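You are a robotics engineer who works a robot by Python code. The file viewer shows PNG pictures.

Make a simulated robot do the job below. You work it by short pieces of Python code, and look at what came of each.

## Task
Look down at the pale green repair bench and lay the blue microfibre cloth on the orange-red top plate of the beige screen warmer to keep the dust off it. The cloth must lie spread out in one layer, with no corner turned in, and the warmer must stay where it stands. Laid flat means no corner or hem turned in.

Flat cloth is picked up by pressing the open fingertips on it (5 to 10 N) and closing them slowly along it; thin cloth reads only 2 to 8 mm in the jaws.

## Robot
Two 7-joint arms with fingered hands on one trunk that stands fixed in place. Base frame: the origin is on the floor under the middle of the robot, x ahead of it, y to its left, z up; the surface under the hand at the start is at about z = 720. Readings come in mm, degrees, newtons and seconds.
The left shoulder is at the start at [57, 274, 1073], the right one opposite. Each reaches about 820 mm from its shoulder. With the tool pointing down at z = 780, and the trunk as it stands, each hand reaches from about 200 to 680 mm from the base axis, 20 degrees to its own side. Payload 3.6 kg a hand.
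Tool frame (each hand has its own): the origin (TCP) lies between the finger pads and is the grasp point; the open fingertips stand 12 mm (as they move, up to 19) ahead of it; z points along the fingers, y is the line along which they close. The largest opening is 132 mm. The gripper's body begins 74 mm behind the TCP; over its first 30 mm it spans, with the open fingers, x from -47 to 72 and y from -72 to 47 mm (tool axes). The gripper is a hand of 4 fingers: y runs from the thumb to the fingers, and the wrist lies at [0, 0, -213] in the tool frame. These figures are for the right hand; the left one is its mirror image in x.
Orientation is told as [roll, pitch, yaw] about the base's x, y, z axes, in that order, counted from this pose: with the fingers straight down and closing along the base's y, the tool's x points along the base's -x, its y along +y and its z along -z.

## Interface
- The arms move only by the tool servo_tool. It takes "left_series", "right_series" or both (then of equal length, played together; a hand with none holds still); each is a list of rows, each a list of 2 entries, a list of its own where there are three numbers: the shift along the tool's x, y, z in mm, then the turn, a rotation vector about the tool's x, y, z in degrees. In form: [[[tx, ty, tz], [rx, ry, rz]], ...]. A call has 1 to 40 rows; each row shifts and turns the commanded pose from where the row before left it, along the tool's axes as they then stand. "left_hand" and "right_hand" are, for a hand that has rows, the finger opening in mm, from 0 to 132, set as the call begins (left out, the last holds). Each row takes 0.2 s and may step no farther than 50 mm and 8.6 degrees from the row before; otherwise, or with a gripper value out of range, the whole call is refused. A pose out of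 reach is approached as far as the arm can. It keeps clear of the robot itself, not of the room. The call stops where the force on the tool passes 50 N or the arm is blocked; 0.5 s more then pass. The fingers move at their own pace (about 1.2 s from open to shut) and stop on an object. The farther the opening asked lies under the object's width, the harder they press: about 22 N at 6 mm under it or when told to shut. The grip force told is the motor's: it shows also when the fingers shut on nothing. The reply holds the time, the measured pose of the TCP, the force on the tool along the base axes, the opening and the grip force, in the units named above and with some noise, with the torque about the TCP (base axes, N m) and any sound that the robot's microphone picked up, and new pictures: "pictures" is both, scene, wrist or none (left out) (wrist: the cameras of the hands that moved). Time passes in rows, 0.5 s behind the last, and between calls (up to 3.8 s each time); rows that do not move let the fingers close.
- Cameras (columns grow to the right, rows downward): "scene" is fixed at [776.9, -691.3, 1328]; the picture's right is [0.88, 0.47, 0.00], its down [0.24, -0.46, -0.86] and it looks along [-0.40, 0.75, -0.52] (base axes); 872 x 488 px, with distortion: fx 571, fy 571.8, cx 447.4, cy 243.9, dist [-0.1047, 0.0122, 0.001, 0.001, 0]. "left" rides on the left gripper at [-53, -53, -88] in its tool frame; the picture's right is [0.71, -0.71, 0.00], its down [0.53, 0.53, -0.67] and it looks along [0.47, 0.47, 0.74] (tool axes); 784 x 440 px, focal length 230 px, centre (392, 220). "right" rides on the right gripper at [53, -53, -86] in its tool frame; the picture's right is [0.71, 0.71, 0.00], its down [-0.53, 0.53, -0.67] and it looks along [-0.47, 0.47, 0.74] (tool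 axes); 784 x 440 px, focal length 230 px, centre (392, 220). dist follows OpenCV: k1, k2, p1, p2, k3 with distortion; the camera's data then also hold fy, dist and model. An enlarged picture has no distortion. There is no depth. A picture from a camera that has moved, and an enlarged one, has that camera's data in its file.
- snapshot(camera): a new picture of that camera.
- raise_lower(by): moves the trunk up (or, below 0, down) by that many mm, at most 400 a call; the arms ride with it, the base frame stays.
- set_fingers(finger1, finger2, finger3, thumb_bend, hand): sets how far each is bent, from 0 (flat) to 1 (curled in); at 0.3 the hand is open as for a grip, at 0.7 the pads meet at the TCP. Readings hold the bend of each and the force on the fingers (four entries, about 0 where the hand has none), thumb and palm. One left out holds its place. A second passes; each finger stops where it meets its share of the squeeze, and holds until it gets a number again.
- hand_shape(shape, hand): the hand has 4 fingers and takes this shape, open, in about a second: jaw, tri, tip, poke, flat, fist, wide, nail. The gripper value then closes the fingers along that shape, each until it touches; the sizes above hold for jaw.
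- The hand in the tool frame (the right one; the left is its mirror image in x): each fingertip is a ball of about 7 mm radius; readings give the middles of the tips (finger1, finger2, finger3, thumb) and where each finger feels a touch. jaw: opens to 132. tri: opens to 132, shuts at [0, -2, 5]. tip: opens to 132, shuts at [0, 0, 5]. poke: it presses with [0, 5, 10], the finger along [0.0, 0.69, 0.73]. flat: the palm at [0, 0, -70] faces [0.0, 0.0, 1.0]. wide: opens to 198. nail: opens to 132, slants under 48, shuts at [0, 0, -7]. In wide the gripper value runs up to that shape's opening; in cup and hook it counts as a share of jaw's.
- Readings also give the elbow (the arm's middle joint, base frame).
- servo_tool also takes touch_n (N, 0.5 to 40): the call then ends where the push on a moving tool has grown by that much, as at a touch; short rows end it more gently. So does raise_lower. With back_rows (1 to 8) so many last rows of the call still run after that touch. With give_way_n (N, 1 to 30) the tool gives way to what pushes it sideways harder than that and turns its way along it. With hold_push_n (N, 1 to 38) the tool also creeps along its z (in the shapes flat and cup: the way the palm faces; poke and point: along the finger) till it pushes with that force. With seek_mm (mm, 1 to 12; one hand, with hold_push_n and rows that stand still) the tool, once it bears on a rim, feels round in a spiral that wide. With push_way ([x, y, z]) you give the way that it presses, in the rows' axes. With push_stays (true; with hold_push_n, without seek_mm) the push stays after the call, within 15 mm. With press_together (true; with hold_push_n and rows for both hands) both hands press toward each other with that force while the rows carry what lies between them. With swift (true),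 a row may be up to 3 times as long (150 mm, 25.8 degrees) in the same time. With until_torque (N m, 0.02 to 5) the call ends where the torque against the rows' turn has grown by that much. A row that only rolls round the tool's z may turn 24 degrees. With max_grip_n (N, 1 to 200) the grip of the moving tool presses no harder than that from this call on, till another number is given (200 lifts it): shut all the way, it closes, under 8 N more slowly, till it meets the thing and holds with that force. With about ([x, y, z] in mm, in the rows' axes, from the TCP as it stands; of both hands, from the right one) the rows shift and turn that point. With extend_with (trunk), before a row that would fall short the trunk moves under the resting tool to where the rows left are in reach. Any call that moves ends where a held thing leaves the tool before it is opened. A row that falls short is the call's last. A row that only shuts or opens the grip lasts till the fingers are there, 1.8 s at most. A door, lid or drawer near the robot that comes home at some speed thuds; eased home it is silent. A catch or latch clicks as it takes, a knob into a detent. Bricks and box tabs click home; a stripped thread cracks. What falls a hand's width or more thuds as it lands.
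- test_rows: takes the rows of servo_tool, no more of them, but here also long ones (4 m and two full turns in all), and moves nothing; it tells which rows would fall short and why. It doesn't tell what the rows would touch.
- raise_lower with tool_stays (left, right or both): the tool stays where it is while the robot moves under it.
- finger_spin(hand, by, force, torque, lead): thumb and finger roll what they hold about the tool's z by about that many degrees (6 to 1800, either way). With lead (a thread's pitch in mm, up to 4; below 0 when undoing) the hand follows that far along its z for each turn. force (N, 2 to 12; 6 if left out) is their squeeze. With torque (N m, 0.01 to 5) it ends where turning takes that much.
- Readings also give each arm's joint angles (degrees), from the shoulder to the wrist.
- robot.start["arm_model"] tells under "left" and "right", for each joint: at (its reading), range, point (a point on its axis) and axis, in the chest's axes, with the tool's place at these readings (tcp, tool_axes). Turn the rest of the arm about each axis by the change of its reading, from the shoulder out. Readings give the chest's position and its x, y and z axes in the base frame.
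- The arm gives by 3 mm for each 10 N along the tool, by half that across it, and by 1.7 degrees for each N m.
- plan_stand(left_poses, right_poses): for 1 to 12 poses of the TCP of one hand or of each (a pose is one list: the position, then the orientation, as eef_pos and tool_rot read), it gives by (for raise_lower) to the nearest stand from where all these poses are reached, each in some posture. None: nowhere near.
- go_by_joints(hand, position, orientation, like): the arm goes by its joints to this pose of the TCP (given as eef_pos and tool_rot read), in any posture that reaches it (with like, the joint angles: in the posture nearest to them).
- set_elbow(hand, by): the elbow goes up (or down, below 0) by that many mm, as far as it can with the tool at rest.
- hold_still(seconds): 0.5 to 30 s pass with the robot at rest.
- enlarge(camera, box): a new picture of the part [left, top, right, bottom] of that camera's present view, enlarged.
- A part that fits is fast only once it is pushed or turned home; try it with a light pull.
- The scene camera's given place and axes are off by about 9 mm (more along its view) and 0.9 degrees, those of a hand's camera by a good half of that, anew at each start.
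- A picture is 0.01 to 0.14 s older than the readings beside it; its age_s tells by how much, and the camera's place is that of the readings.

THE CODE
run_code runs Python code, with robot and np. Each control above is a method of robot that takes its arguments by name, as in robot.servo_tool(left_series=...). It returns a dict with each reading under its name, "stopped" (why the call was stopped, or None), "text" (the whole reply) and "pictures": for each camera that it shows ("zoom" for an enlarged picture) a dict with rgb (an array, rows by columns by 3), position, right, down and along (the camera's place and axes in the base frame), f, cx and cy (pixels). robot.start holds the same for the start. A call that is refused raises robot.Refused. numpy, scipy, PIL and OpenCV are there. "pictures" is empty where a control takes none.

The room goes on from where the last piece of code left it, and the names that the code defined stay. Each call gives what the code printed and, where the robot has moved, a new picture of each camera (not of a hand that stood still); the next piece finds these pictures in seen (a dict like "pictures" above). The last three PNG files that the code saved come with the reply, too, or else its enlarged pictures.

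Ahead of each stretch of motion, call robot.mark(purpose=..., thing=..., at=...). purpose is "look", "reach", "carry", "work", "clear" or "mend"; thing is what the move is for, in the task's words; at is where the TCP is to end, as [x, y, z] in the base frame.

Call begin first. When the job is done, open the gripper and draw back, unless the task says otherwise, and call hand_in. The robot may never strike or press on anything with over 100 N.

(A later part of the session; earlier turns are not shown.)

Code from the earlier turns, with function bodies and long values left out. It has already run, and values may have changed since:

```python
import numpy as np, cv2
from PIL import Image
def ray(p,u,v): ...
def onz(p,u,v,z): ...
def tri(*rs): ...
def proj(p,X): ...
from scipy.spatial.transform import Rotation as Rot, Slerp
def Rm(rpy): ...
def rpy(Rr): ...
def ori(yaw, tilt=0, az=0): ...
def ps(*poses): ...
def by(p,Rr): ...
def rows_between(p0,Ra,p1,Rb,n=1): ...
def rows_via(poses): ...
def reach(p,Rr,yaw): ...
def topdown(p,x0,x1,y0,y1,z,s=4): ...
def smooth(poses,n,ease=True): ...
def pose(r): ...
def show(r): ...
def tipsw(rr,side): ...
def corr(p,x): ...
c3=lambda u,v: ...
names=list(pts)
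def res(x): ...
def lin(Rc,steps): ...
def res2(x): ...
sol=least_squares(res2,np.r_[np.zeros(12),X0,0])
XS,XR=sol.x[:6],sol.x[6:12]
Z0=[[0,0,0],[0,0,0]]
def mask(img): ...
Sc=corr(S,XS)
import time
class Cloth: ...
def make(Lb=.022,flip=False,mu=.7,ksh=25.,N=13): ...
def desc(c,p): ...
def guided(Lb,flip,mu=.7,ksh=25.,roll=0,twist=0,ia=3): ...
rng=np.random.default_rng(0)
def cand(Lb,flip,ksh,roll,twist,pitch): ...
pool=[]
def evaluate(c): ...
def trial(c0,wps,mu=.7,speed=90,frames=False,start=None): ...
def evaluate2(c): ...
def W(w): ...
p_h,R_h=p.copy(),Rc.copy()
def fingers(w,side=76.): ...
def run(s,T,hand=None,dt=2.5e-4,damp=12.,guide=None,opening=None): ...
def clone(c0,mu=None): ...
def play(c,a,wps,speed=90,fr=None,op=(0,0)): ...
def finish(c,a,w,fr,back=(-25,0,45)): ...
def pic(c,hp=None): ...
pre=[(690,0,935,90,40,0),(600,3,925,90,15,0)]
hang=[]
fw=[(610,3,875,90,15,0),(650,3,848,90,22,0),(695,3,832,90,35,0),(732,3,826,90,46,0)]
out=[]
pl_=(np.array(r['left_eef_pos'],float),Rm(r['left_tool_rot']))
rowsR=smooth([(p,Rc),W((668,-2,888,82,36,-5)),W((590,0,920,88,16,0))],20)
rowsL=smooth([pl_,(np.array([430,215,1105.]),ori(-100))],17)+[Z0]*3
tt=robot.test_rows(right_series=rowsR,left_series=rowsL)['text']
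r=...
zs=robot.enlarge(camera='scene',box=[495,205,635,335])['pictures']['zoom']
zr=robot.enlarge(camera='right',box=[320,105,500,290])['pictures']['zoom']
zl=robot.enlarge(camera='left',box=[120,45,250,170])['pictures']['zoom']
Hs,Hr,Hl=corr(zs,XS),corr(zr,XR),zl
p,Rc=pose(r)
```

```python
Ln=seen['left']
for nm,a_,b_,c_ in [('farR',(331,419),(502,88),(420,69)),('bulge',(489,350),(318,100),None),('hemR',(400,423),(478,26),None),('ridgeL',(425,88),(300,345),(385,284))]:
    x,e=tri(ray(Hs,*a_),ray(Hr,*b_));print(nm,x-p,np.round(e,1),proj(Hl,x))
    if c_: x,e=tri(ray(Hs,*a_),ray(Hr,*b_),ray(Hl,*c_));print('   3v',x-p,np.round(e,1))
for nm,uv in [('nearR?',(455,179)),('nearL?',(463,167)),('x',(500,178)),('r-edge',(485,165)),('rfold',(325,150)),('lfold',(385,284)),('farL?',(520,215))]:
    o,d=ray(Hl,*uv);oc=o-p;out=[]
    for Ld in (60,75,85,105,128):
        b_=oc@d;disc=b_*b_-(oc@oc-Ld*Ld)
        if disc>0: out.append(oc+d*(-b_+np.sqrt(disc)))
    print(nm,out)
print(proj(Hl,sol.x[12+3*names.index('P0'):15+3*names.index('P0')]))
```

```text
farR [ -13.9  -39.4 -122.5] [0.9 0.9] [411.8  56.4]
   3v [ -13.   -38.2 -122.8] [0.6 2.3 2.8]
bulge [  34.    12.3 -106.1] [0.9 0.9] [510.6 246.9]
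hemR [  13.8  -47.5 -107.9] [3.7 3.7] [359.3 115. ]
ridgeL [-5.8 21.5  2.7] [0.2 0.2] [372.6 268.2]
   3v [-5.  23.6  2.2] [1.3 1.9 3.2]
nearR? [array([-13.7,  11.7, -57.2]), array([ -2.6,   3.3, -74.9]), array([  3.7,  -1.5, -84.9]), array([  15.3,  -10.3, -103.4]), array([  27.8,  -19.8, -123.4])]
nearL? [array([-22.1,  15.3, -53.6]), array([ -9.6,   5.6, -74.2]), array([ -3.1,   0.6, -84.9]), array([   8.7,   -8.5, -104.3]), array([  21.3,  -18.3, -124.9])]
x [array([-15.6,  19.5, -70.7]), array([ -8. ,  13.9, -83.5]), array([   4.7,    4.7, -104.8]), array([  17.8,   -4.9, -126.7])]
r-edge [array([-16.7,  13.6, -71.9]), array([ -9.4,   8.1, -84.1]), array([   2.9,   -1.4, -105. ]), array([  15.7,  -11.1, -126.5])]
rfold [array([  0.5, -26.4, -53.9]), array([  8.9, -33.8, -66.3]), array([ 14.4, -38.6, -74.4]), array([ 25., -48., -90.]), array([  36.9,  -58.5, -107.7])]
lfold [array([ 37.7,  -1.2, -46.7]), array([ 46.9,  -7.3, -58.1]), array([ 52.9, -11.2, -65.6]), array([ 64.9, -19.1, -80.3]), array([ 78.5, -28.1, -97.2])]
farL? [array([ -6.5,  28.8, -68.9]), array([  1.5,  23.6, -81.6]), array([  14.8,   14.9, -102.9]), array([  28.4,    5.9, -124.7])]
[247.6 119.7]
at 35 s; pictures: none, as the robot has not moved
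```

```python
p_g,R_g=p.copy(),Rc.copy()
obs2={(12,0):(-13,-39,-122),(12,3):(14,-46,-108),(12,8):(34,12,-106),(12,12):(-5,32,-122),(0,0):(-8,6,-80),(0,12):(-12,10,-76),(4,0):(-25,-20,-72),(4,12):(-10,42,-62)}
ow=np.array([1,1,1,.4,.6,.6,.4,.4])
oix2=np.array([i*13+j for i,j in obs2]);otg2=np.array(list(obs2.values()),float)
def cand2(Lb,flip,ksh,roll,twist,pitch):
    c=make(Lb,flip,.7,ksh);c=c
    Rr=Rot.from_euler('yzx',[roll,twist,pitch],degrees=True).as_matrix();off=np.array([0,0,.005])
    c.loc=c.loc@Rr.T+off;c.X=p/1000+(c.loc0@Rr.T+off)@Rc.T
    c.run(.2,hand=lambda t:(p,Rc),guide=(oix2,(otg2+p)/1000,.2),damp=30)
    c.run(.4,hand=lambda t:(p,Rc),guide=(oix2,(otg2+p)/1000,1.),damp=30)
    c.run(1.3,hand=lambda t:(p,Rc),damp=18)
    e=np.linalg.norm(c.X[oix2]*1000-p-otg2,axis=1)*ow
    return c,float(np.sqrt((e**2).mean()))
pool2=[];t0=time.time()
while time.time()-t0<110:
    key=(rng.uniform(.013,.023),bool(rng.random()<.5),float(rng.choice([12,25,50,100])),rng.uniform(-25,15),rng.uniform(-30,15),rng.uniform(-35,20))
    c,e=cand2(*key);pool2.append((e,key,c))
pool2.sort(key=lambda a:a[0]);print(len(pool2))
for e,key,c in pool2[:8]: print(round(e,1),np.round(np.array(key,float)*[1000,1,1,1,1,1],0),desc(c,p))
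Image.fromarray(np.vstack([np.hstack([c.draw(Hs)[:440,200:600],c.draw(Hr)[:,200:600],c.draw(Hl)[:,200:600]]) for e,k,c in pool2[:4]])).resize((900,1320)).save('a.png')
```

```text
123
17.0 [ 17.   0.  12.   2.  -0. -30.] nearR [-23.3  27.2 -63.7] ridgeR [-42.1   2.7 -51.2] farR [ -14.5  -42.1 -121.9] farM [  40.   -19.6 -100.2] farL [  35.3   49.5 -119. ] ridgeL [ 12.1  66.  -30.1] nearL [-12.   52.9 -54.9]
18.7 [ 17.   0.  12.   9. -25. -19.] nearR [-42.5  15.1 -66. ] ridgeR [-60.5  -2.  -39. ] farR [ -12.8  -24.3 -128.4] farM [ 50.5 -17.3 -95.7] farL [  19.    37.4 -124.5] ridgeL [-32.1  55.  -33.4] nearL [-45.6  27.3 -53.3]
19.5 [ 14.   1.  50.   9. -13.  10.] nearR [-43.  -21.4 -55.9] ridgeR [-42.2 -47.6 -29.8] farR [  -9.9  -39.1 -121.1] farM [ 53.9 -20.  -92.1] farL [  10.6   24.9 -126.6] ridgeL [-27.2  61.9 -31.4] nearL [-34.7  43.4 -59.9]
19.8 [13.  0. 25.  5. -6. 10.] nearR [-36.3  -1.5 -70.5] ridgeR [-55.2  -5.7 -41.2] farR [  -8.   -19.9 -127.1] farM [ 55.4  -7.5 -93.8] farL [   4.3   29.3 -127. ] ridgeL [-20.1  66.8 -27.2] nearL [-28.3  51.5 -56.5]
19.8 [13.  0. 50.  2. -0.  3.] nearR [-38.2 -28.9 -60.7] ridgeR [-42.3 -49.1 -31.4] farR [  -4.4  -34.9 -124. ] farM [ 50.5   3.8 -96.6] farL [  -2.7   45.6 -121.1] ridgeL [-30.4  55.2 -31.8] nearL [-22.1  34.1 -61.1]
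19.9 [ 16.   0.  12.   4.  -3. -24.] nearR [-37.5  -5.6 -60.1] ridgeR [-52.  -24.5 -36. ] farR [  -1.1  -37.2 -125. ] farM [  39.9   -0.4 -102.2] farL [   2.6   44.5 -125.7] ridgeL [ 22.3  63.3 -31.7] nearL [ -1.5  55.  -58.5]
20.6 [ 22.   0.  25.   5. -10.  19.] nearR [-52.6 -12.3 -63.5] ridgeR [-60.1 -22.7 -32.1] farR [ -14.1  -41.7 -120.3] farM [ 49.5 -16.6 -94.3] farL [  34.8   48.5 -116.5] ridgeL [-20.   66.2 -29.7] nearL [-29.5  49.8 -60. ]
20.8 [ 15.   0.  25. -19. -14.  12.] nearR [-29.8  -7.5 -71.3] ridgeR [-48.  -12.4 -41.7] farR [   6.4  -28.7 -123.9] farM [ 48.4  12.7 -96.1] farL [ -14.2   26.3 -125.9] ridgeL [-55.8  39.6 -26.2] nearL [-45.7  25.8 -58.9]
at 35 s; pictures: a.png
```

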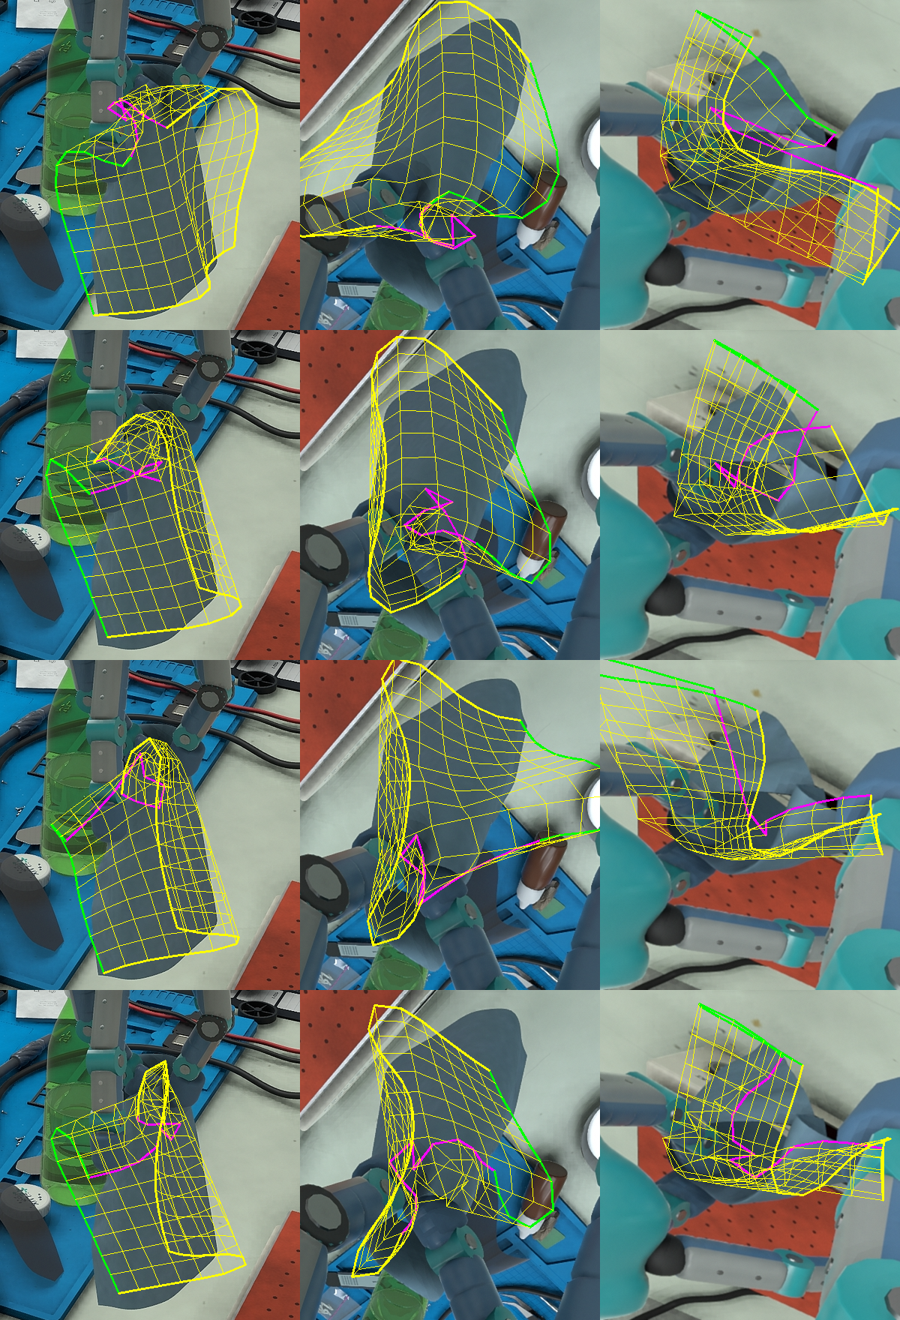

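```python
def ev(c):
    e=evaluate2(c);return (round(min(e['under'],1-e['under']),2),e['area'],e['cover'],e['ang'],e['cx'],e['cy'])
FW={'low':[(592,3,850,98,16,0),(640,3,822,100,20,0),(680,3,820,98,28,0),(705,3,820,95,36,0)],
    'mid':[(605,3,880,98,16,0),(650,3,852,100,22,0),(685,3,832,98,30,0),(708,3,822,95,36,0)]}
out=[];t0=time.time()
for k,fw in FW.items():
    rowi=[]
    for m,mu in zip((0,1,2,3,4,5,6),(.8,1,.8,1.2,.6,1.,.8)):
        c=clone(pool2[m][2],mu);fr=[];a_=play(c,(p_g,R_g),fw,speed=70,fr=fr);finish(c,a_,fw[-1],fr);print(k,m,ev(c),round(time.time()-t0));rowi.append(np.vstack([fr[1][30:270],fr[3][30:270],fr[5][30:270]]))
    out.append(np.hstack(rowi))
Image.fromarray(np.vstack(out)).resize((1547,1224)).save('a.png')
```

```text
low 0 (0.0, 0.94, 0.75, 10.0, 692.0, 2.0) 5
low 1 (0.5, 0.35, 0.25, -157.0, 668.0, 20.0) 10
low 2 (0.25, 0.67, 0.57, 10.0, 680.0, -11.0) 15
low 3 (0.29, 0.61, 0.48, 38.0, 678.0, 7.0) 20
low 4 (0.26, 0.68, 0.57, -6.0, 681.0, 12.0) 25
low 5 (0.0, 0.94, 0.76, 24.0, 690.0, 5.0) 30
low 6 (0.0, 0.98, 0.75, 8.0, 695.0, 4.0) 35
mid 0 (0.49, 0.43, 0.33, -160.0, 679.0, 21.0) 40
mid 1 (0.5, 0.41, 0.34, -83.0, 676.0, 3.0) 45
mid 2 (0.49, 0.38, 0.37, -24.0, 685.0, 6.0) 50
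mid 3 (0.49, 0.34, 0.24, -76.0, 663.0, -4.0) 54
mid 4 (0.25, 0.74, 0.64, -2.0, 691.0, 6.0) 59
mid 5 (0.25, 0.69, 0.57, 2.0, 681.0, 3.0) 64
mid 6 (0.0, 0.99, 0.77, -41.0, 705.0, -9.0) 68
at 35 s; pictures: a.png
```

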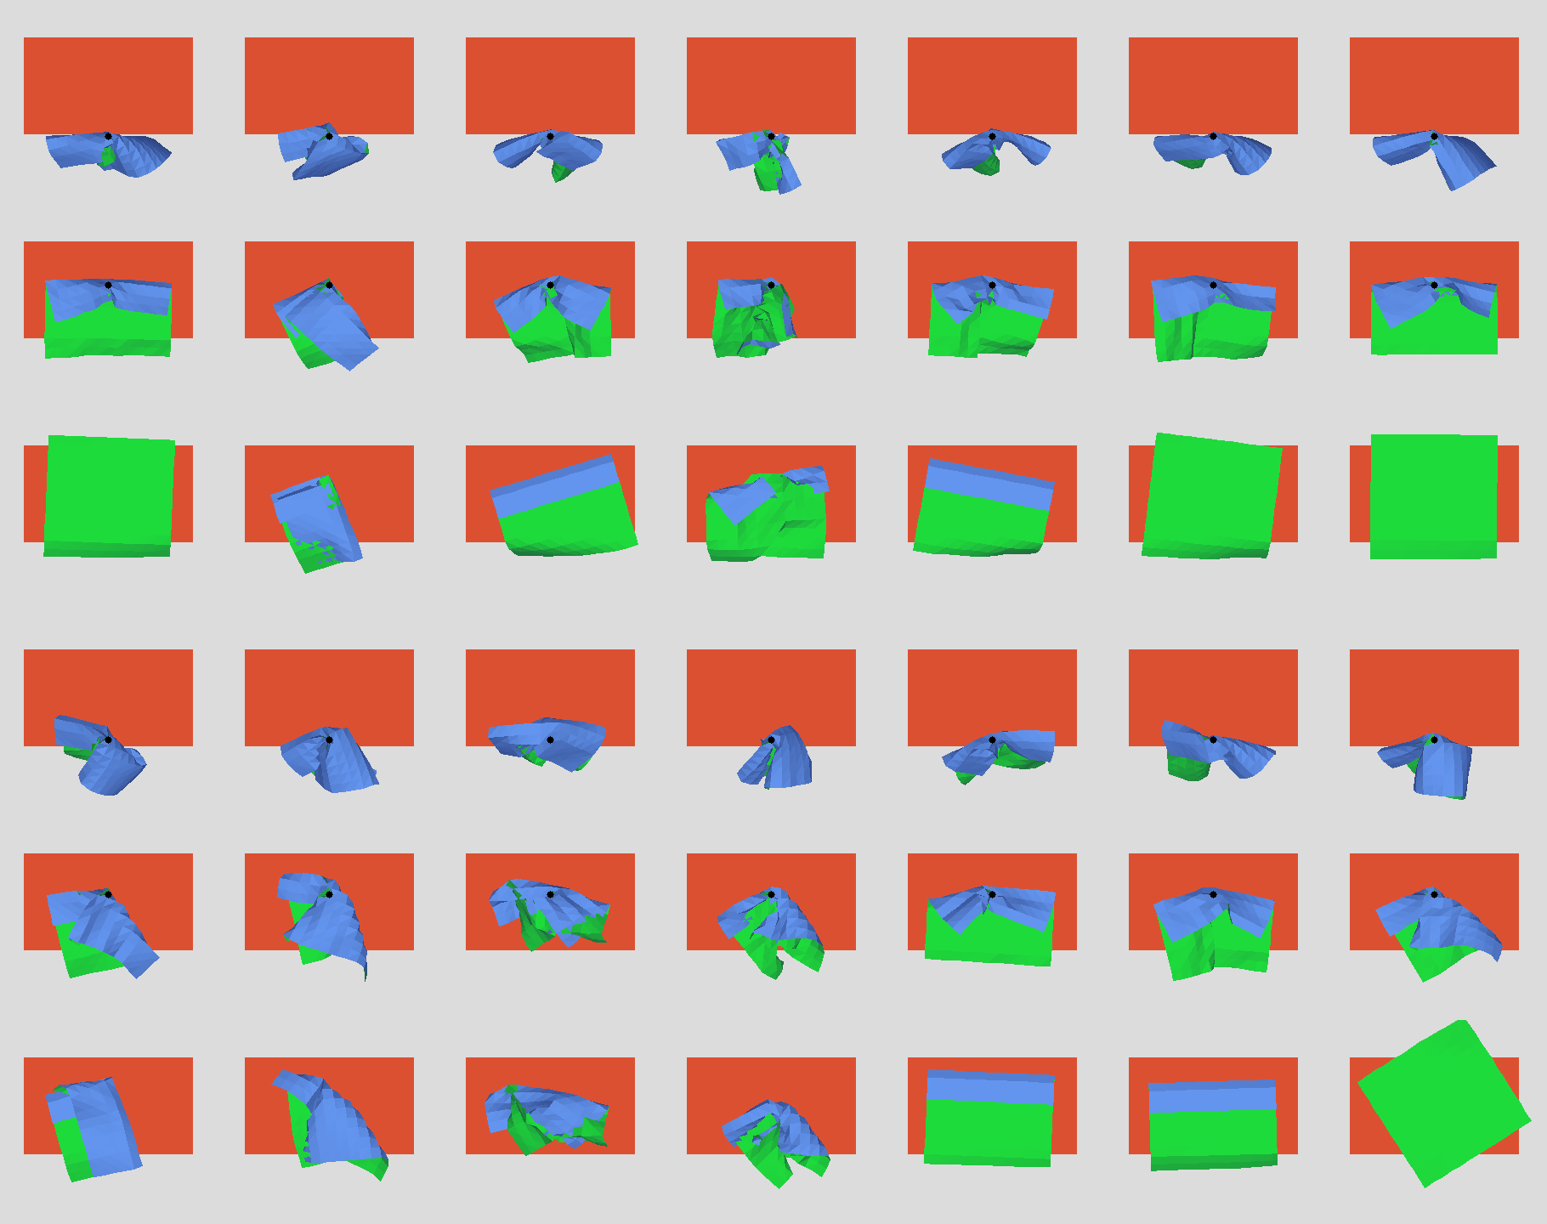

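```python
BOXES=[(np.array([.6435,-.096,.72]),np.array([.7562,.1025,.7895])),(np.array([.638,-.103,.72]),np.array([.763,.109,.776])),(np.array([0,-1,.5]),np.array([1,1,.7175]))]
BLO=np.array([b[0] for b in BOXES])[:,None];BHI=np.array([b[1] for b in BOXES])[:,None]
def run(s,T,hand=None,dt=2.5e-4,damp=12.,guide=None,opening=None):
    from scipy.spatial.distance import cdist
    ns=int(T/dt);fi=[];bias=getattr(s,'bias',None)
    for it in range(ns):
        X,V=s.X,s.V
        if it%40==0:
            i,j=np.nonzero(np.triu((cdist(X,X)<s.h*1.1)&s.far))
            if hand is not None:
                t0_,t1_=it/ns,min(1,(it+40)/ns)
                pa,Ra=hand(t0_);pb,Rb=hand(t1_)
                if len(s.pin): ta=pa/1000+s.loc@Ra.T;tb=pb/1000+s.loc@Rb.T
                if opening is not None:
                    fa=pa/1000+fingers(opening(t0_))@Ra.T;fb=pb/1000+fingers(opening(t1_))@Rb.T
                    M=cdist(X,fa)<.016
                    if opening(t0_)<8: M[s.nearpin]=False
                    fi,fj=np.nonzero(M)
            if s.box is not None:
                Y=s.Sm@X;kb=(((Y-np.minimum(np.maximum(Y,BLO),BHI))**2).sum(2)).argmin(0);lo=BLO[kb,0];hi=BHI[kb,0]
        a=(it%40+1)/40
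        d=s.D@X;l=np.sqrt(np.einsum('ij,ij->i',d,d))
        F=-(s.DT@(d*(s.k*(l-s.L0)/l)[:,None]))-s.Q@X
        F[:,2]-=s.m*9.81
        if guide is not None: F[guide[0]]+=guide[2]*(guide[1]-X[guide[0]])
        if len(i):
            dd=X[i]-X[j];ll=np.sqrt((dd*dd).sum(1))+1e-9
            f=dd*(np.maximum(0,.72*s.h-ll)*6/ll)[:,None]
            np.add.at(F,i,f);np.add.at(F,j,-f)
        if len(fi):
            dd=X[fi]-(fa[fj]*(1-a)+fb[fj]*a);ll=np.sqrt((dd*dd).sum(1))+1e-9
            np.add.at(F,fi,dd*(np.maximum(0,.0105-ll)*10/ll)[:,None])
        if s.box is not None:
            Y=s.Sm@X
            if s.anch is None: s.anch=Y.copy()
            dd=Y-np.minimum(np.maximum(Y,lo),hi);ll=np.sqrt(np.einsum('ij,ij->i',dd,dd))
            act=np.nonzero(ll<.004)[0];an=Y
            if len(act):
                nn=dd[act]/(ll[act,None]+1e-12);nn[ll[act]<1e-9]=[0,0,1]
                fn=(.004-ll[act])*20
                t=Y[act]-s.anch[act];t-=nn*(t*nn).sum(1)[:,None];tl=np.sqrt((t*t).sum(1))+1e-12
                t*=np.minimum(1,s.mu*fn/(15*tl))[:,None]
                an[act]-=t;FY=np.zeros_like(Y);FY[act]=nn*fn[:,None]-15*t;F+=s.ST@FY
            s.anch=an
        V+=dt*(F/s.mi[:,None]-damp*V);X+=dt*V
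        if hand is not None and len(s.pin):
            X[s.pin]=ta*(1-a)+tb*a;V[s.pin]=0
Cloth.run=run
import multiprocessing as mp
MODELS=[(pool2[m][2],mu) for m,mu in zip((0,1,2,3,4,5,6,7),(.8,1,.8,1.2,.6,1.,.8,.7))]
def job(a):
    fw,k=a;c0,mu=MODELS[k]
    c=clone(c0,mu);fr=[];a_=play(c,(p_g,R_g),fw,speed=70,fr=fr);n=len(fr);finish(c,a_,fw[-1],fr)
    return ev(c),np.vstack([fr[n-3][30:270],fr[n-1][30:270],fr[-1][30:270]])
def batch(FW):
    out=[]
    with mp.get_context('fork').Pool(2) as P_:
        for k,fw in FW.items():
            res_=P_.map(job,[(fw,i) for i in range(len(MODELS))])
            print(k,[e[:2]+(int(e[3]),int(e[4])) for e,_ in res_]);out.append(np.hstack([im for _,im in res_]))
    im=np.vstack(out);Image.fromarray(im).resize((int(im.shape[1]*.65),int(im.shape[0]*.65))).save('a.png')
print('mat corner',onz(Sc,523,324,722),onz(Sc,591,217,722))
t0=time.time()
batch({'A':[(592,3,852,98,16,0),(628,3,828,98,18,0),(645,3,814,98,20,0),(680,3,812,96,28,0),(712,3,824,94,38,0)],
       'B':[(592,3,852,108,16,0),(628,3,828,108,18,0),(645,3,814,105,20,0),(680,3,812,100,28,0),(712,3,824,94,38,0)],
       'C':[(590,3,845,98,14,0),(605,3,815,98,14,0),(640,3,811,98,18,0),(680,3,812,96,28,0),(712,3,824,94,38,0)]})
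print(time.time()-t0)
```

```text
mat corner [530.9  24.5 722. ] [526.6 447.3 722. ]
Traceback (most recent call last):
  File "code39", line 65, in <module>
    batch({'A':[(592,3,852,98,16,0),(628,3,828,98,18,0),(645,3,814,98,20,0),(680,3,812,96,28,0),(712,3,824,94,38,0)],
    ~~~~~^^^^^^^^^^^^^^^^^^^^^^^^^^^^^^^^^^^^^^^^^^^^^^^^^^^^^^^^^^^^^^^^^^^^^^^^^^^^^^^^^^^^^^^^^^^^^^^^^^^^^^^^^^^^
  File "code39", line 60, in batch
    res_=P_.map(job,[(fw,i) for i in range(len(MODELS))])
_pickle.PicklingError: Can't pickle <function job at 0x7f5cbaf39800>: attribute lookup job on __main__ failed
at 35 s; pictures: none, as the robot has not moved
```

```python
def batch(FW,ks=None):
    out=[]
    for k,fw in FW.items():
        res_=[job((fw,i)) for i in (ks or range(len(MODELS)))]
        print(k,[e[:2]+(int(e[3]),int(e[4])) for e,_ in res_]);out.append(np.hstack([im for _,im in res_]))
    im=np.vstack(out);Image.fromarray(im).resize((int(im.shape[1]*.65),int(im.shape[0]*.65))).save('a.png')
t0=time.time()
batch({'A':[(592,3,852,98,16,0),(628,3,828,98,18,0),(645,3,814,98,20,0),(680,3,812,96,28,0),(712,3,824,94,38,0)],
       'B':[(592,3,852,108,16,0),(628,3,828,108,18,0),(645,3,814,105,20,0),(680,3,812,100,28,0),(712,3,824,94,38,0)],
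       'C':[(590,3,845,98,14,0),(605,3,815,98,14,0),(640,3,811,98,18,0),(680,3,812,96,28,0),(712,3,824,94,38,0)]})
print(time.time()-t0)
```

```text
A [(0.25, 0.75, 2, 690), (0.5, 0.38, -140, 674), (0.48, 0.3, 118, 685), (0.27, 0.68, 5, 687), (0.25, 0.71, -3, 686), (0.0, 0.98, 30, 701), (0.49, 0.37, -150, 680), (0.25, 0.75, -7, 697)]
B [(0.25, 0.75, 4, 692), (0.25, 0.75, -3, 694), (0.43, 0.37, 114, 689), (0.36, 0.46, -57, 683), (0.25, 0.73, -5, 689), (0.25, 0.74, -4, 688), (0.5, 0.37, -158, 679), (0.48, 0.39, -160, 688)]
C [(0.0, 0.99, 7, 699), (0.5, 0.38, -138, 676), (0.33, 0.64, 6, 683), (0.44, 0.35, 124, 684), (0.25, 0.75, -8, 695), (0.25, 0.73, -3, 687), (0.47, 0.38, -152, 681), (0.47, 0.39, -149, 682)]
180.15567207336426
at 35 s; pictures: a.png
```

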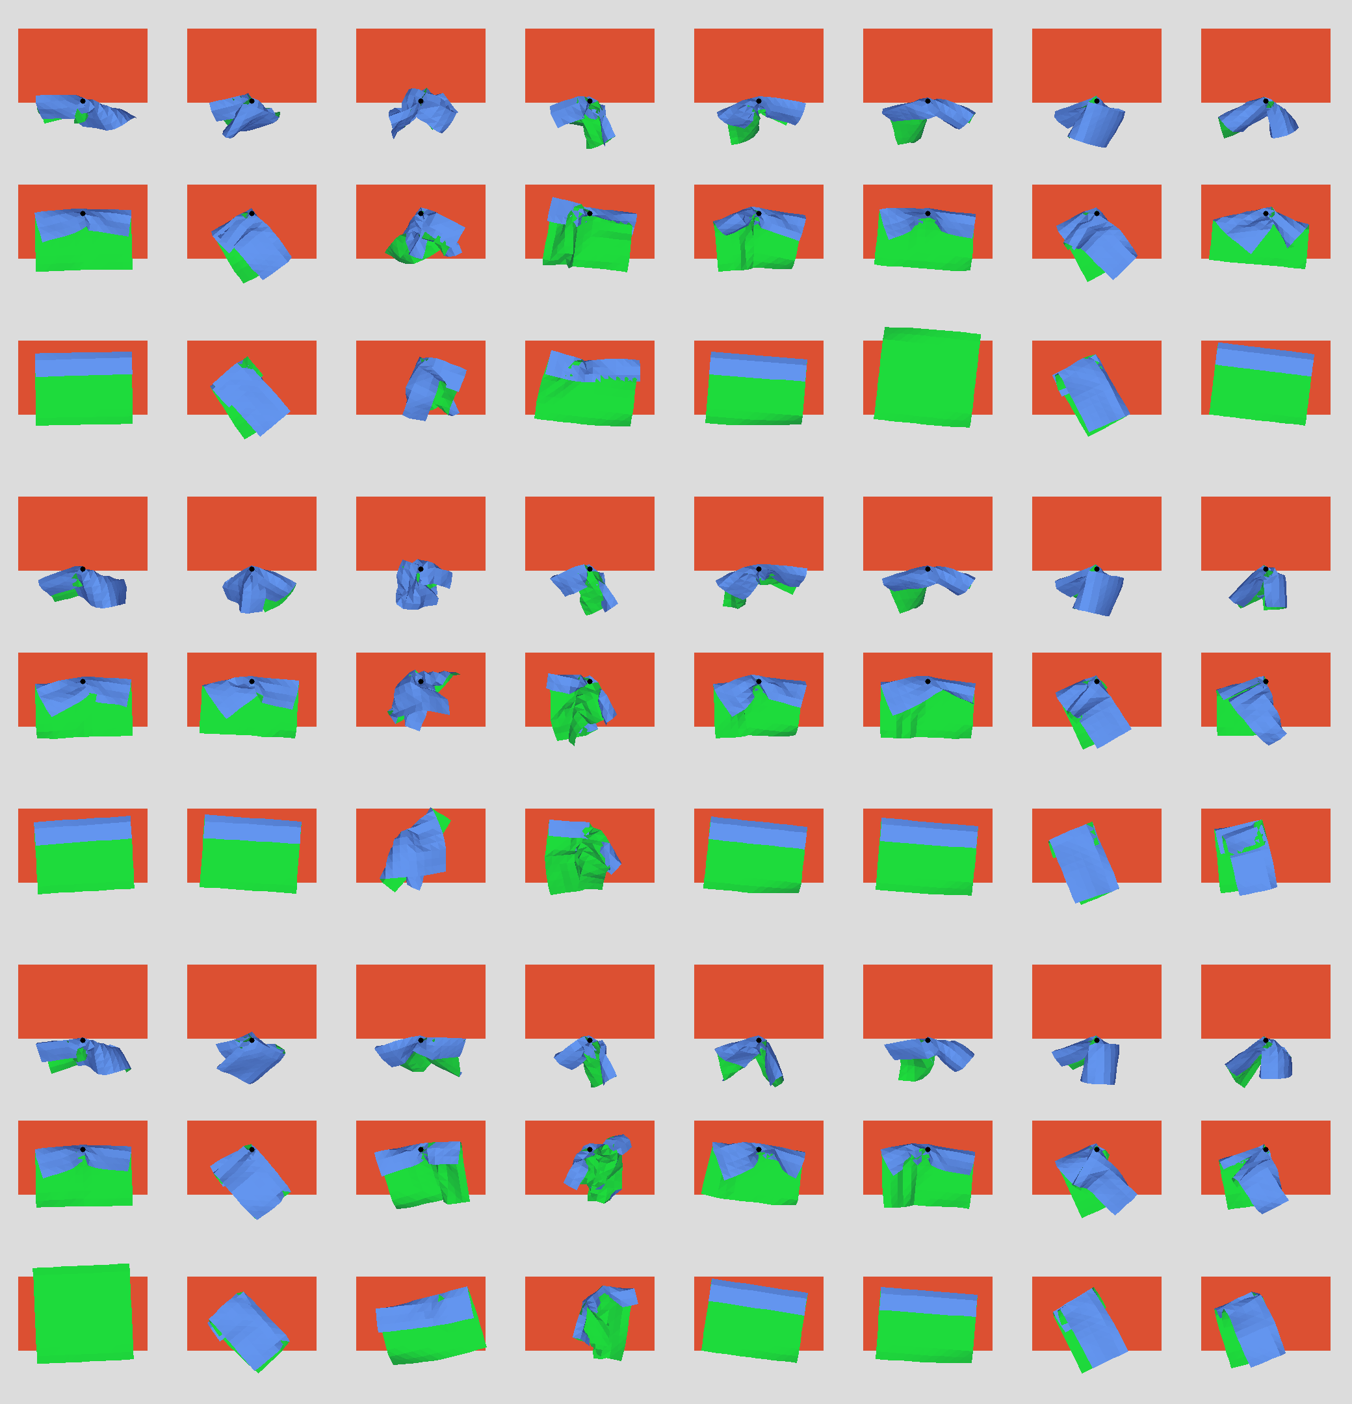

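```python
wB=[(594,3,866,101,17,0),(628,3,831,101,20,0),(662,3,817,100,25,0)]
rows=smooth([(p,Rc)]+[W(w) for w in wB],17)
tt=robot.test_rows(right_series=rows)['text'];print(tt)
def views(bs=[510,250,710,420],br=[220,40,580,340],bl=[60,20,260,180]):
    global Vs,Vr,Vl
    Vs=corr(robot.enlarge(camera='scene',box=bs)['pictures']['zoom'],XS)
    Vr=corr(robot.enlarge(camera='right',box=br)['pictures']['zoom'],XR)
    Vl=robot.enlarge(camera='left',box=bl)['pictures']['zoom']
    for n,v in zip('abc',(Vs,Vr,Vl)): Image.fromarray(v['rgb']).save(n+'.png')
if tt.startswith('every'):
    robot.mark(purpose='carry',thing='blue microfibre cloth',at=list(wB[-1][:3]))
    r=robot.servo_tool(right_series=rows)
    show(r);views(bl=[130,30,310,180])
```

```text
every row is in reach
right fingertips at the last pose, as now bent (base frame): [[676.0, -71.0, 819.0], [657.0, 2.0, 809.0], [652.0, 78.0, 808.0], [669.0, 4.0, 814.0]]
stopped None t 38.6
  eef_pos [662.4, 4.0, 818.0]
  tool_rot [-24.3, 4.1, 99.3]
  wrist_force [0.0, -0.4, -0.6]
  wrist_torque [-0.03, 0.0, 0.02]
  grip_width 0.0
  grip_force 13.8
  finger forces [0.0, 0.1, 0.0, 0.1, 0.0, 0.0]
  fingertips [[76.3, -0.3, 3.8], [0.6, 9.0, 4.7], [-75.6, -0.3, 4.2], [0.5, -4.8, 5.9]]
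  joint angles [88.1, 4.4, -58.8, 36.2, 53.2, -74.2, -141.3]
  elbow [355.4, -186.7, 1017.8]
at 39 s; pictures: scene, right, a.png, b.png, c.png
```

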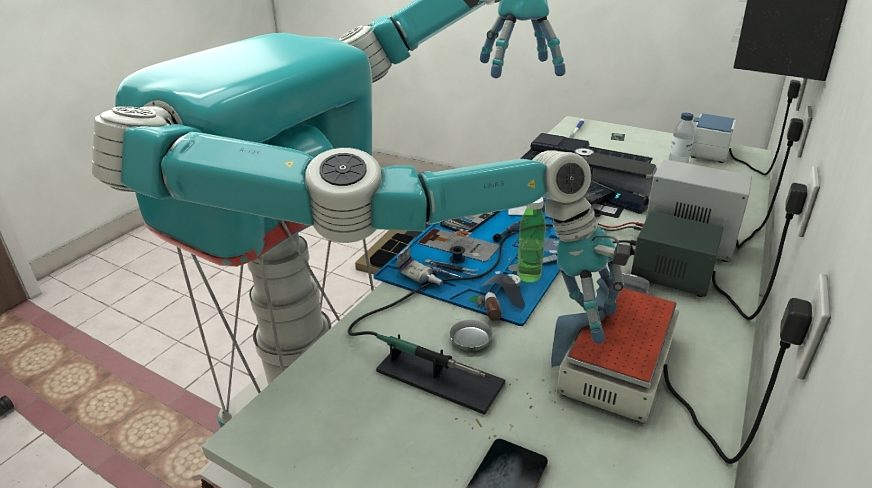

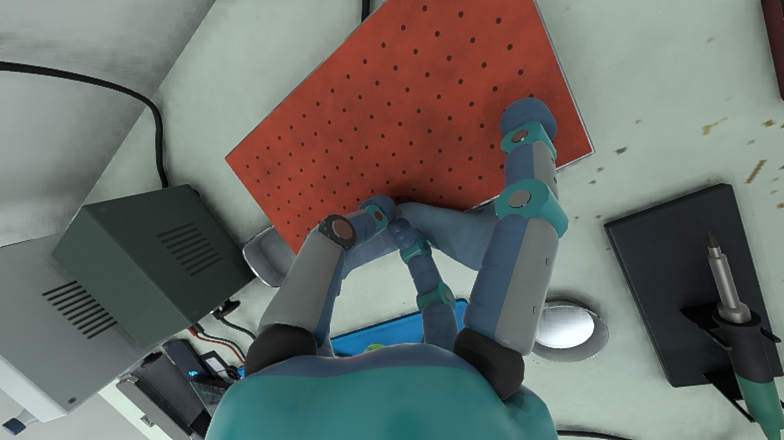

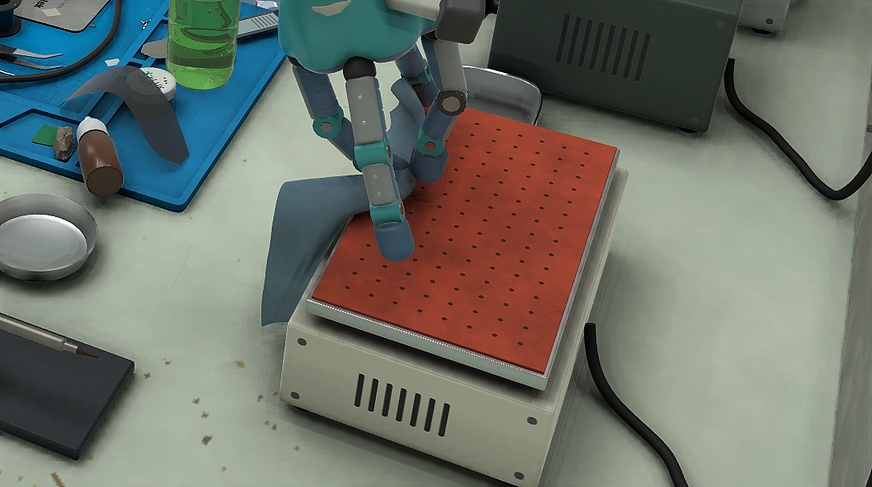

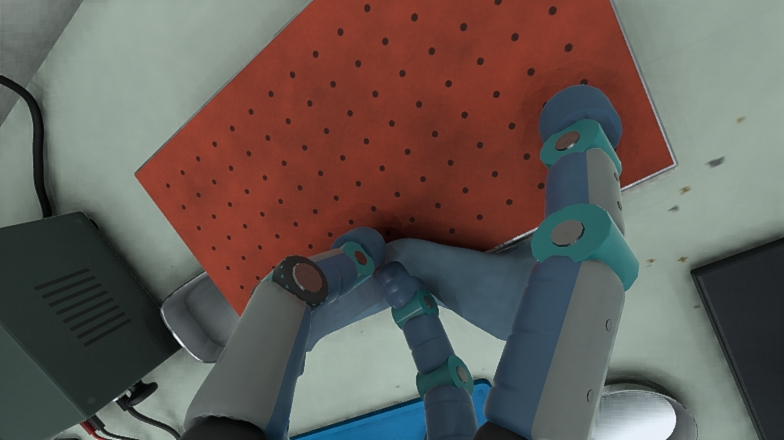

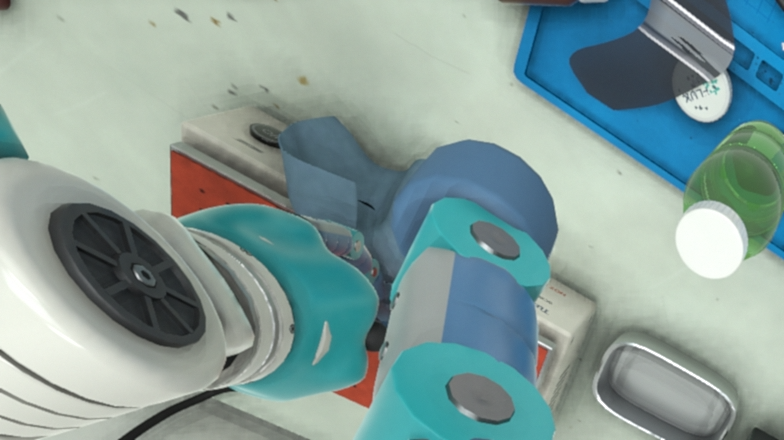

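```python
p,Rc=pose(r)
wC=[(686,3.5,818,97,31,5),(708,3,822,94,37,5)]
rows=smooth([(p,Rc)]+[W(w) for w in wC],10)
tt=robot.test_rows(right_series=rows)['text'];print(tt)
if tt.startswith('every'):
    robot.mark(purpose='carry',thing='blue microfibre cloth',at=list(wC[-1][:3]))
    r=robot.servo_tool(right_series=rows)
    show(r);views(bs=[530,260,700,410],br=[200,60,640,350],bl=[130,50,310,200])
```

```text
every row is in reach
right fingertips at the last pose, as now bent (base frame): [[716.0, -73.0, 817.0], [705.0, 2.0, 812.0], [705.0, 78.0, 819.0], [716.0, 3.0, 820.0]]
stopped None t 41.3
  eef_pos [707.5, 3.8, 820.9]
  tool_rot [-37.3, -0.4, 94.5]
  wrist_force [0.3, -0.9, 0.1]
  wrist_torque [-0.02, 0.01, -0.01]
  grip_width 0.0
  grip_force 13.7
  finger forces [0.1, 0.0, 0.0, 0.0, 0.0, 0.0]
  fingertips [[76.3, -0.3, 3.8], [0.6, 9.0, 4.7], [-75.6, -0.3, 4.2], [0.5, -4.8, 5.9]]
  joint angles [86.2, 4.9, -60.2, 35.4, 45.0, -61.2, -132.2]
  elbow [354.5, -191.0, 1004.2]
at 41 s; pictures: scene, right, a.png, b.png, c.png
```

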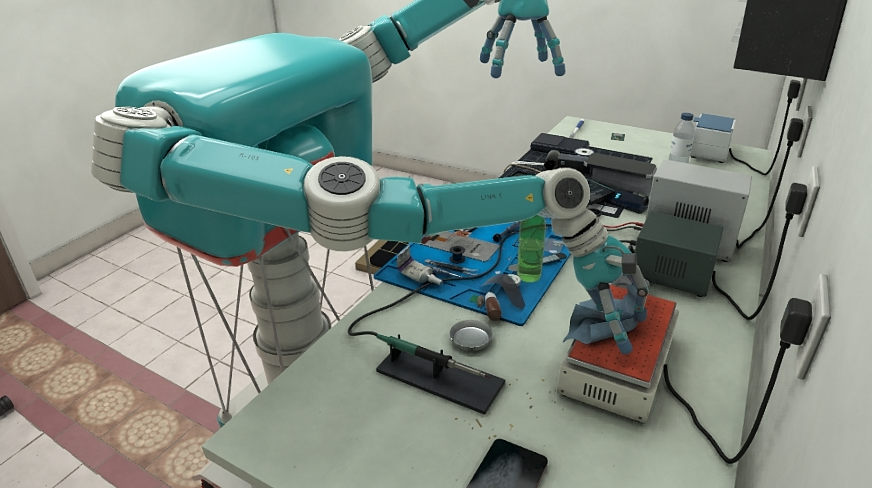

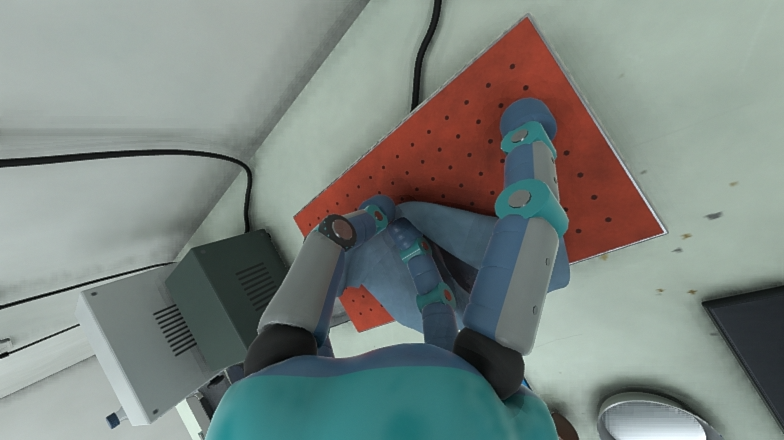

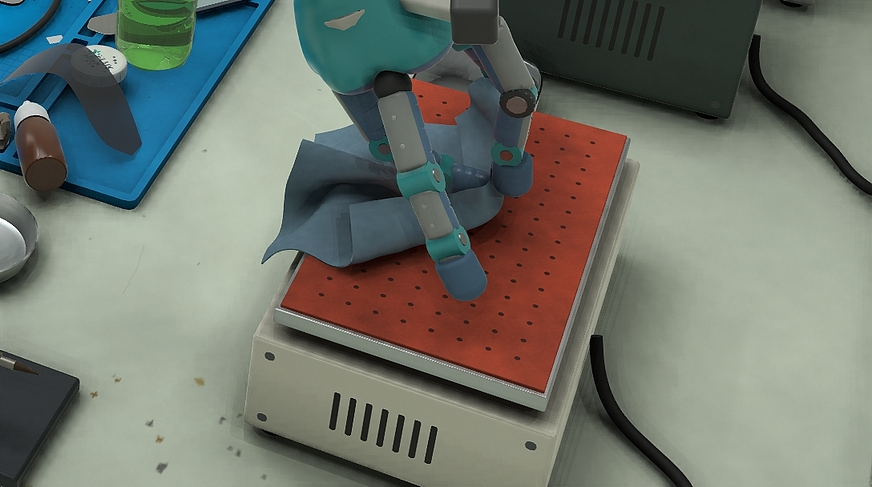

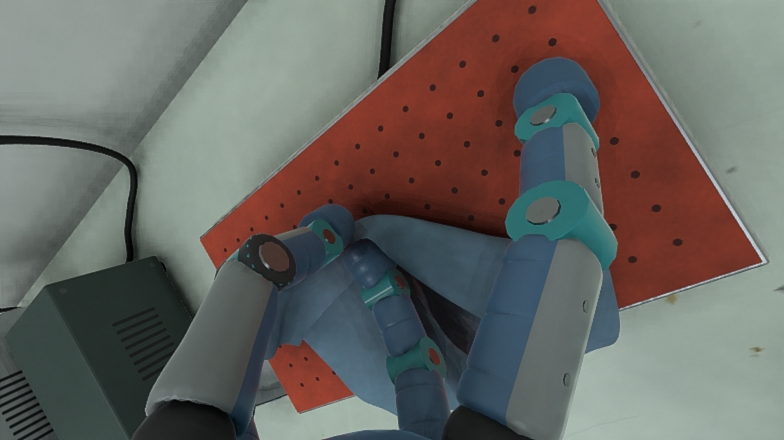

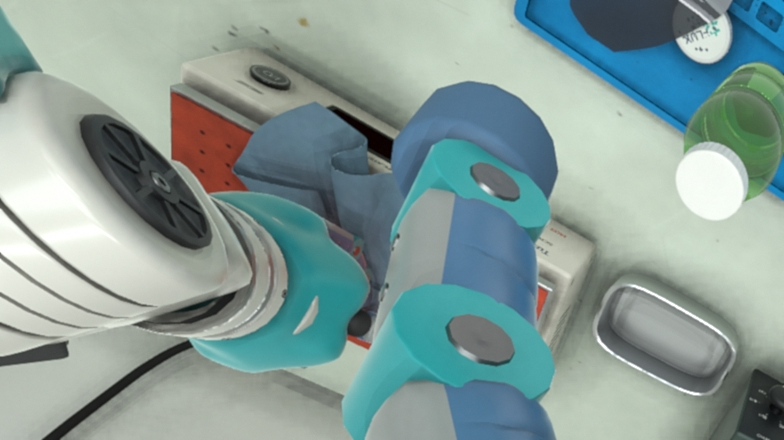

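```python
p,Rc=pose(r)
Vs2=corr(robot.enlarge(camera='scene',box=[555,280,665,360])['pictures']['zoom'],XS)
Vr2=corr(robot.enlarge(camera='right',box=[325,185,590,345])['pictures']['zoom'],XR)
Image.fromarray(Vs2['rgb']).save('a.png');Image.fromarray(Vr2['rgb']).save('b.png')
for nm,a_,c_ in [('farR',(262,263),(318,102)),('ridgeR',(345,266),(234,166)),('nearR',(350,205),(320,192)),('pleat top',(302,140),(366,138)),('pleat2',(316,135),(372,174))]:
    x,e=tri(ray(Vs,*a_),ray(Vl,*c_));print(nm,x,np.round(e,1))
print('farR',tri(ray(Vs,262,263),ray(Vr,618,343)))
print('nearL',tri(ray(Vs,456,120),ray(Vr,272,358)))
for uv in [(302,342),(352,397),(395,413),(618,312)]: print(uv,onz(Vr,*uv,794))
for uv in [(345,266),(303,252),(425,123),(470,80)]: print(uv,onz(Vs,*uv,795))
```

```text
farR [621.1 -45.2 769.9] [1. 1.]
ridgeR [663.6 -64.3 800.4] [1.7 1.7]
nearR [652.8 -23.7 801.1] [0.5 0.5]
pleat top [613.2  -1.3 806.9] [8.5 8.5]
pleat2 [623.1   4.2 811.1] [3.4 3.4]
farR (array([621.8, -54.2, 777.7]), [0.7802535125984259, 0.7802535125984721])
nearL (array([664.6, 172.4, 724.8]), [0.9825786729210911, 0.9825786729212487])
(302, 342) [676.8  69.6 794. ]
(352, 397) [641.3  59.2 794. ]
(395, 413) [627.5  41.3 794. ]
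(618, 312) [639.6 -59.6 794. ]
(345, 266) [661.1 -59.5 795. ]
(303, 252) [641.6 -58.9 795. ]
(425, 123) [665.9  63.2 795. ]
(470, 80) [677.2 110.5 795. ]
at 41 s; pictures: a.png, b.png
```

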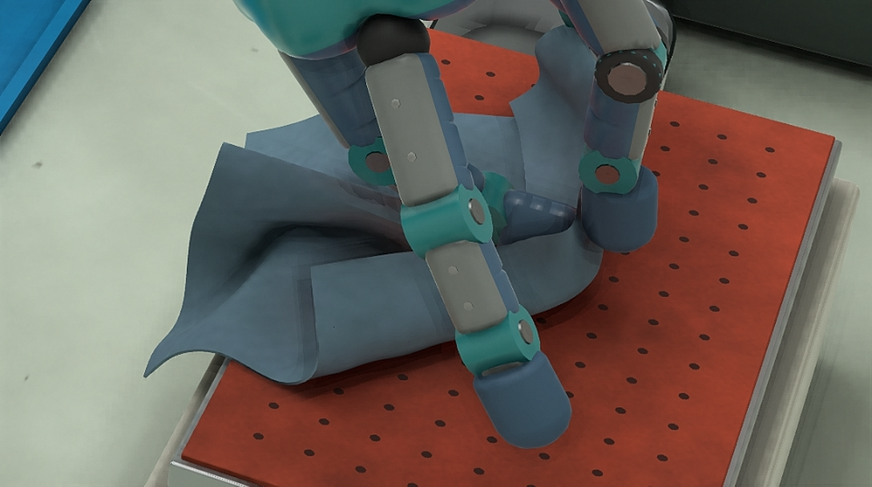

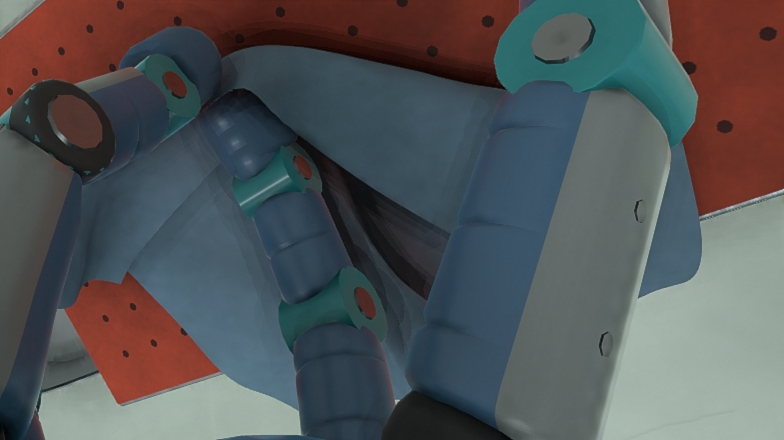

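```python
p_k,R_k=p.copy(),Rc.copy()
obs3={(12,0):(621,-50,773),(3,0):(663,-62,800),(0,0):(653,-24,802),(12,6):(613,0,812),(12,12):(622,56,785),(3,12):(690,76,801),(0,12):(660,60,806),(8,12):(648,60,794),(7,0):(642,-58,794)}
obs3[(3,12)]=(695,74,801);obs3[(8,12)]=(650,62,794);obs3[(6,0)]=(641,-58,794);del obs3[(7,0)]
oix3=np.array([i*13+j for i,j in obs3]);otg3=np.array(list(obs3.values()),float)
def cand3(Lb,ksh,mu,pitch=0):
    c=make(Lb,False,mu,ksh);Rr=Rot.from_euler('x',pitch,degrees=True).as_matrix();off=np.array([0,0,.005])
    c.loc=c.loc@Rr.T+off
    h=c.h;u=c.uv[:,0]-3*h;v=c.uv[:,1]
    ap=p_k/1000+R_k@c.loc[1]
    X=np.c_[ap[0]+.012-np.abs(u)-.3*np.abs(v),ap[1]+v*.9,np.where(u<0,.815,np.where(u>0,.797,.808))+np.where(u>0,.02*np.exp(-(v/.012)**2)*u/.11,0)]
    c.X=X;c=clone(c,.05);X0=c.X[c.pin].copy();tg=p_k/1000+c.loc@R_k.T;pin=c.pin;c.pin=np.zeros(0,int)
    c.run(.3,guide=(np.r_[pin,oix3],np.r_[tg,otg3/1000],np.r_[[30]*3,[1]*len(oix3)][:,None]),damp=60)
    c.pin=pin;c.run(.4,hand=lambda t:(p_k,R_k),guide=(oix3,otg3/1000,1.),damp=30,opening=lambda t:0)
    c.mu=mu;c.run(.5,hand=lambda t:(p_k,R_k),damp=15,opening=lambda t:0)
    return c
M3=[cand3(*k) for k in [(.012,12,.8),(.014,12,1.1),(.016,12,.8),(.018,12,1.2),(.02,25,1.)]]
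for c in M3: print(np.linalg.norm(c.X[oix3]*1000-otg3,axis=1))
END={'plain':[(722,3,822,94,41,5)],'high':[(722,3,826,94,41,5),(716,3,845,94,42,5)],'back':[(742,3,826,94,47,5),(722,3,822,94,42,5)]}
out=[np.hstack([pic(c,p_k)[30:270] for c in M3])]
for k,fw in END.items():
    row=[];es=[]
    for c0 in M3:
        c=clone(c0);fr=[];a_=play(c,(p_k,R_k),fw,speed=50,fr=fr);f0=fr[-1];finish(c,a_,fw[-1],fr);es.append(ev(c));row.append(np.vstack([f0[30:270],fr[-1][30:270]]))
    print(k,es);out.append(np.hstack(row))
im=np.vstack(out);Image.fromarray(im).resize((int(im.shape[1]*.8),int(im.shape[0]*.8))).save('a.png')
```

```text
[15.8 18.5 16.9 17.5 13.6  4.2  7.2  6.4 28.7]
[17.6 37.3 33.9 20.4 12.2  4.7  5.6  7.9 29.5]
[21.9 41.3 40.2 23.6 10.8  8.1  6.8  9.7 35.1]
[26.8 45.4 46.  29.7 10.5 13.1 15.3 11.  33.1]
[21.9 43.3 41.8 23.1 10.4 13.  10.7 12.1 36. ]
plain [(0.37, 0.55, 0.48, 22.0, 687.0, 8.0), (0.26, 0.65, 0.57, 17.0, 691.0, 9.0), (0.0, 0.97, 0.75, 24.0, 704.0, 10.0), (0.0, 0.98, 0.76, 27.0, 704.0, 14.0), (0.0, 0.99, 0.76, 35.0, 700.0, 8.0)]
high [(0.31, 0.58, 0.52, 29.0, 690.0, 5.0), (0.25, 0.65, 0.58, 17.0, 694.0, 6.0), (0.0, 0.95, 0.76, 21.0, 708.0, 8.0), (0.25, 0.75, 0.67, -2.0, 694.0, 9.0), (0.0, 0.98, 0.76, 26.0, 707.0, 5.0)]
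back [(0.44, 0.45, 0.45, 19.0, 700.0, 11.0), (0.32, 0.57, 0.56, -1.0, 708.0, 13.0), (0.25, 0.75, 0.7, -11.0, 702.0, 9.0), (0.34, 0.57, 0.57, 18.0, 704.0, 14.0), (0.0, 0.85, 0.7, 23.0, 723.0, 5.0)]
at 41 s; pictures: a.png
```

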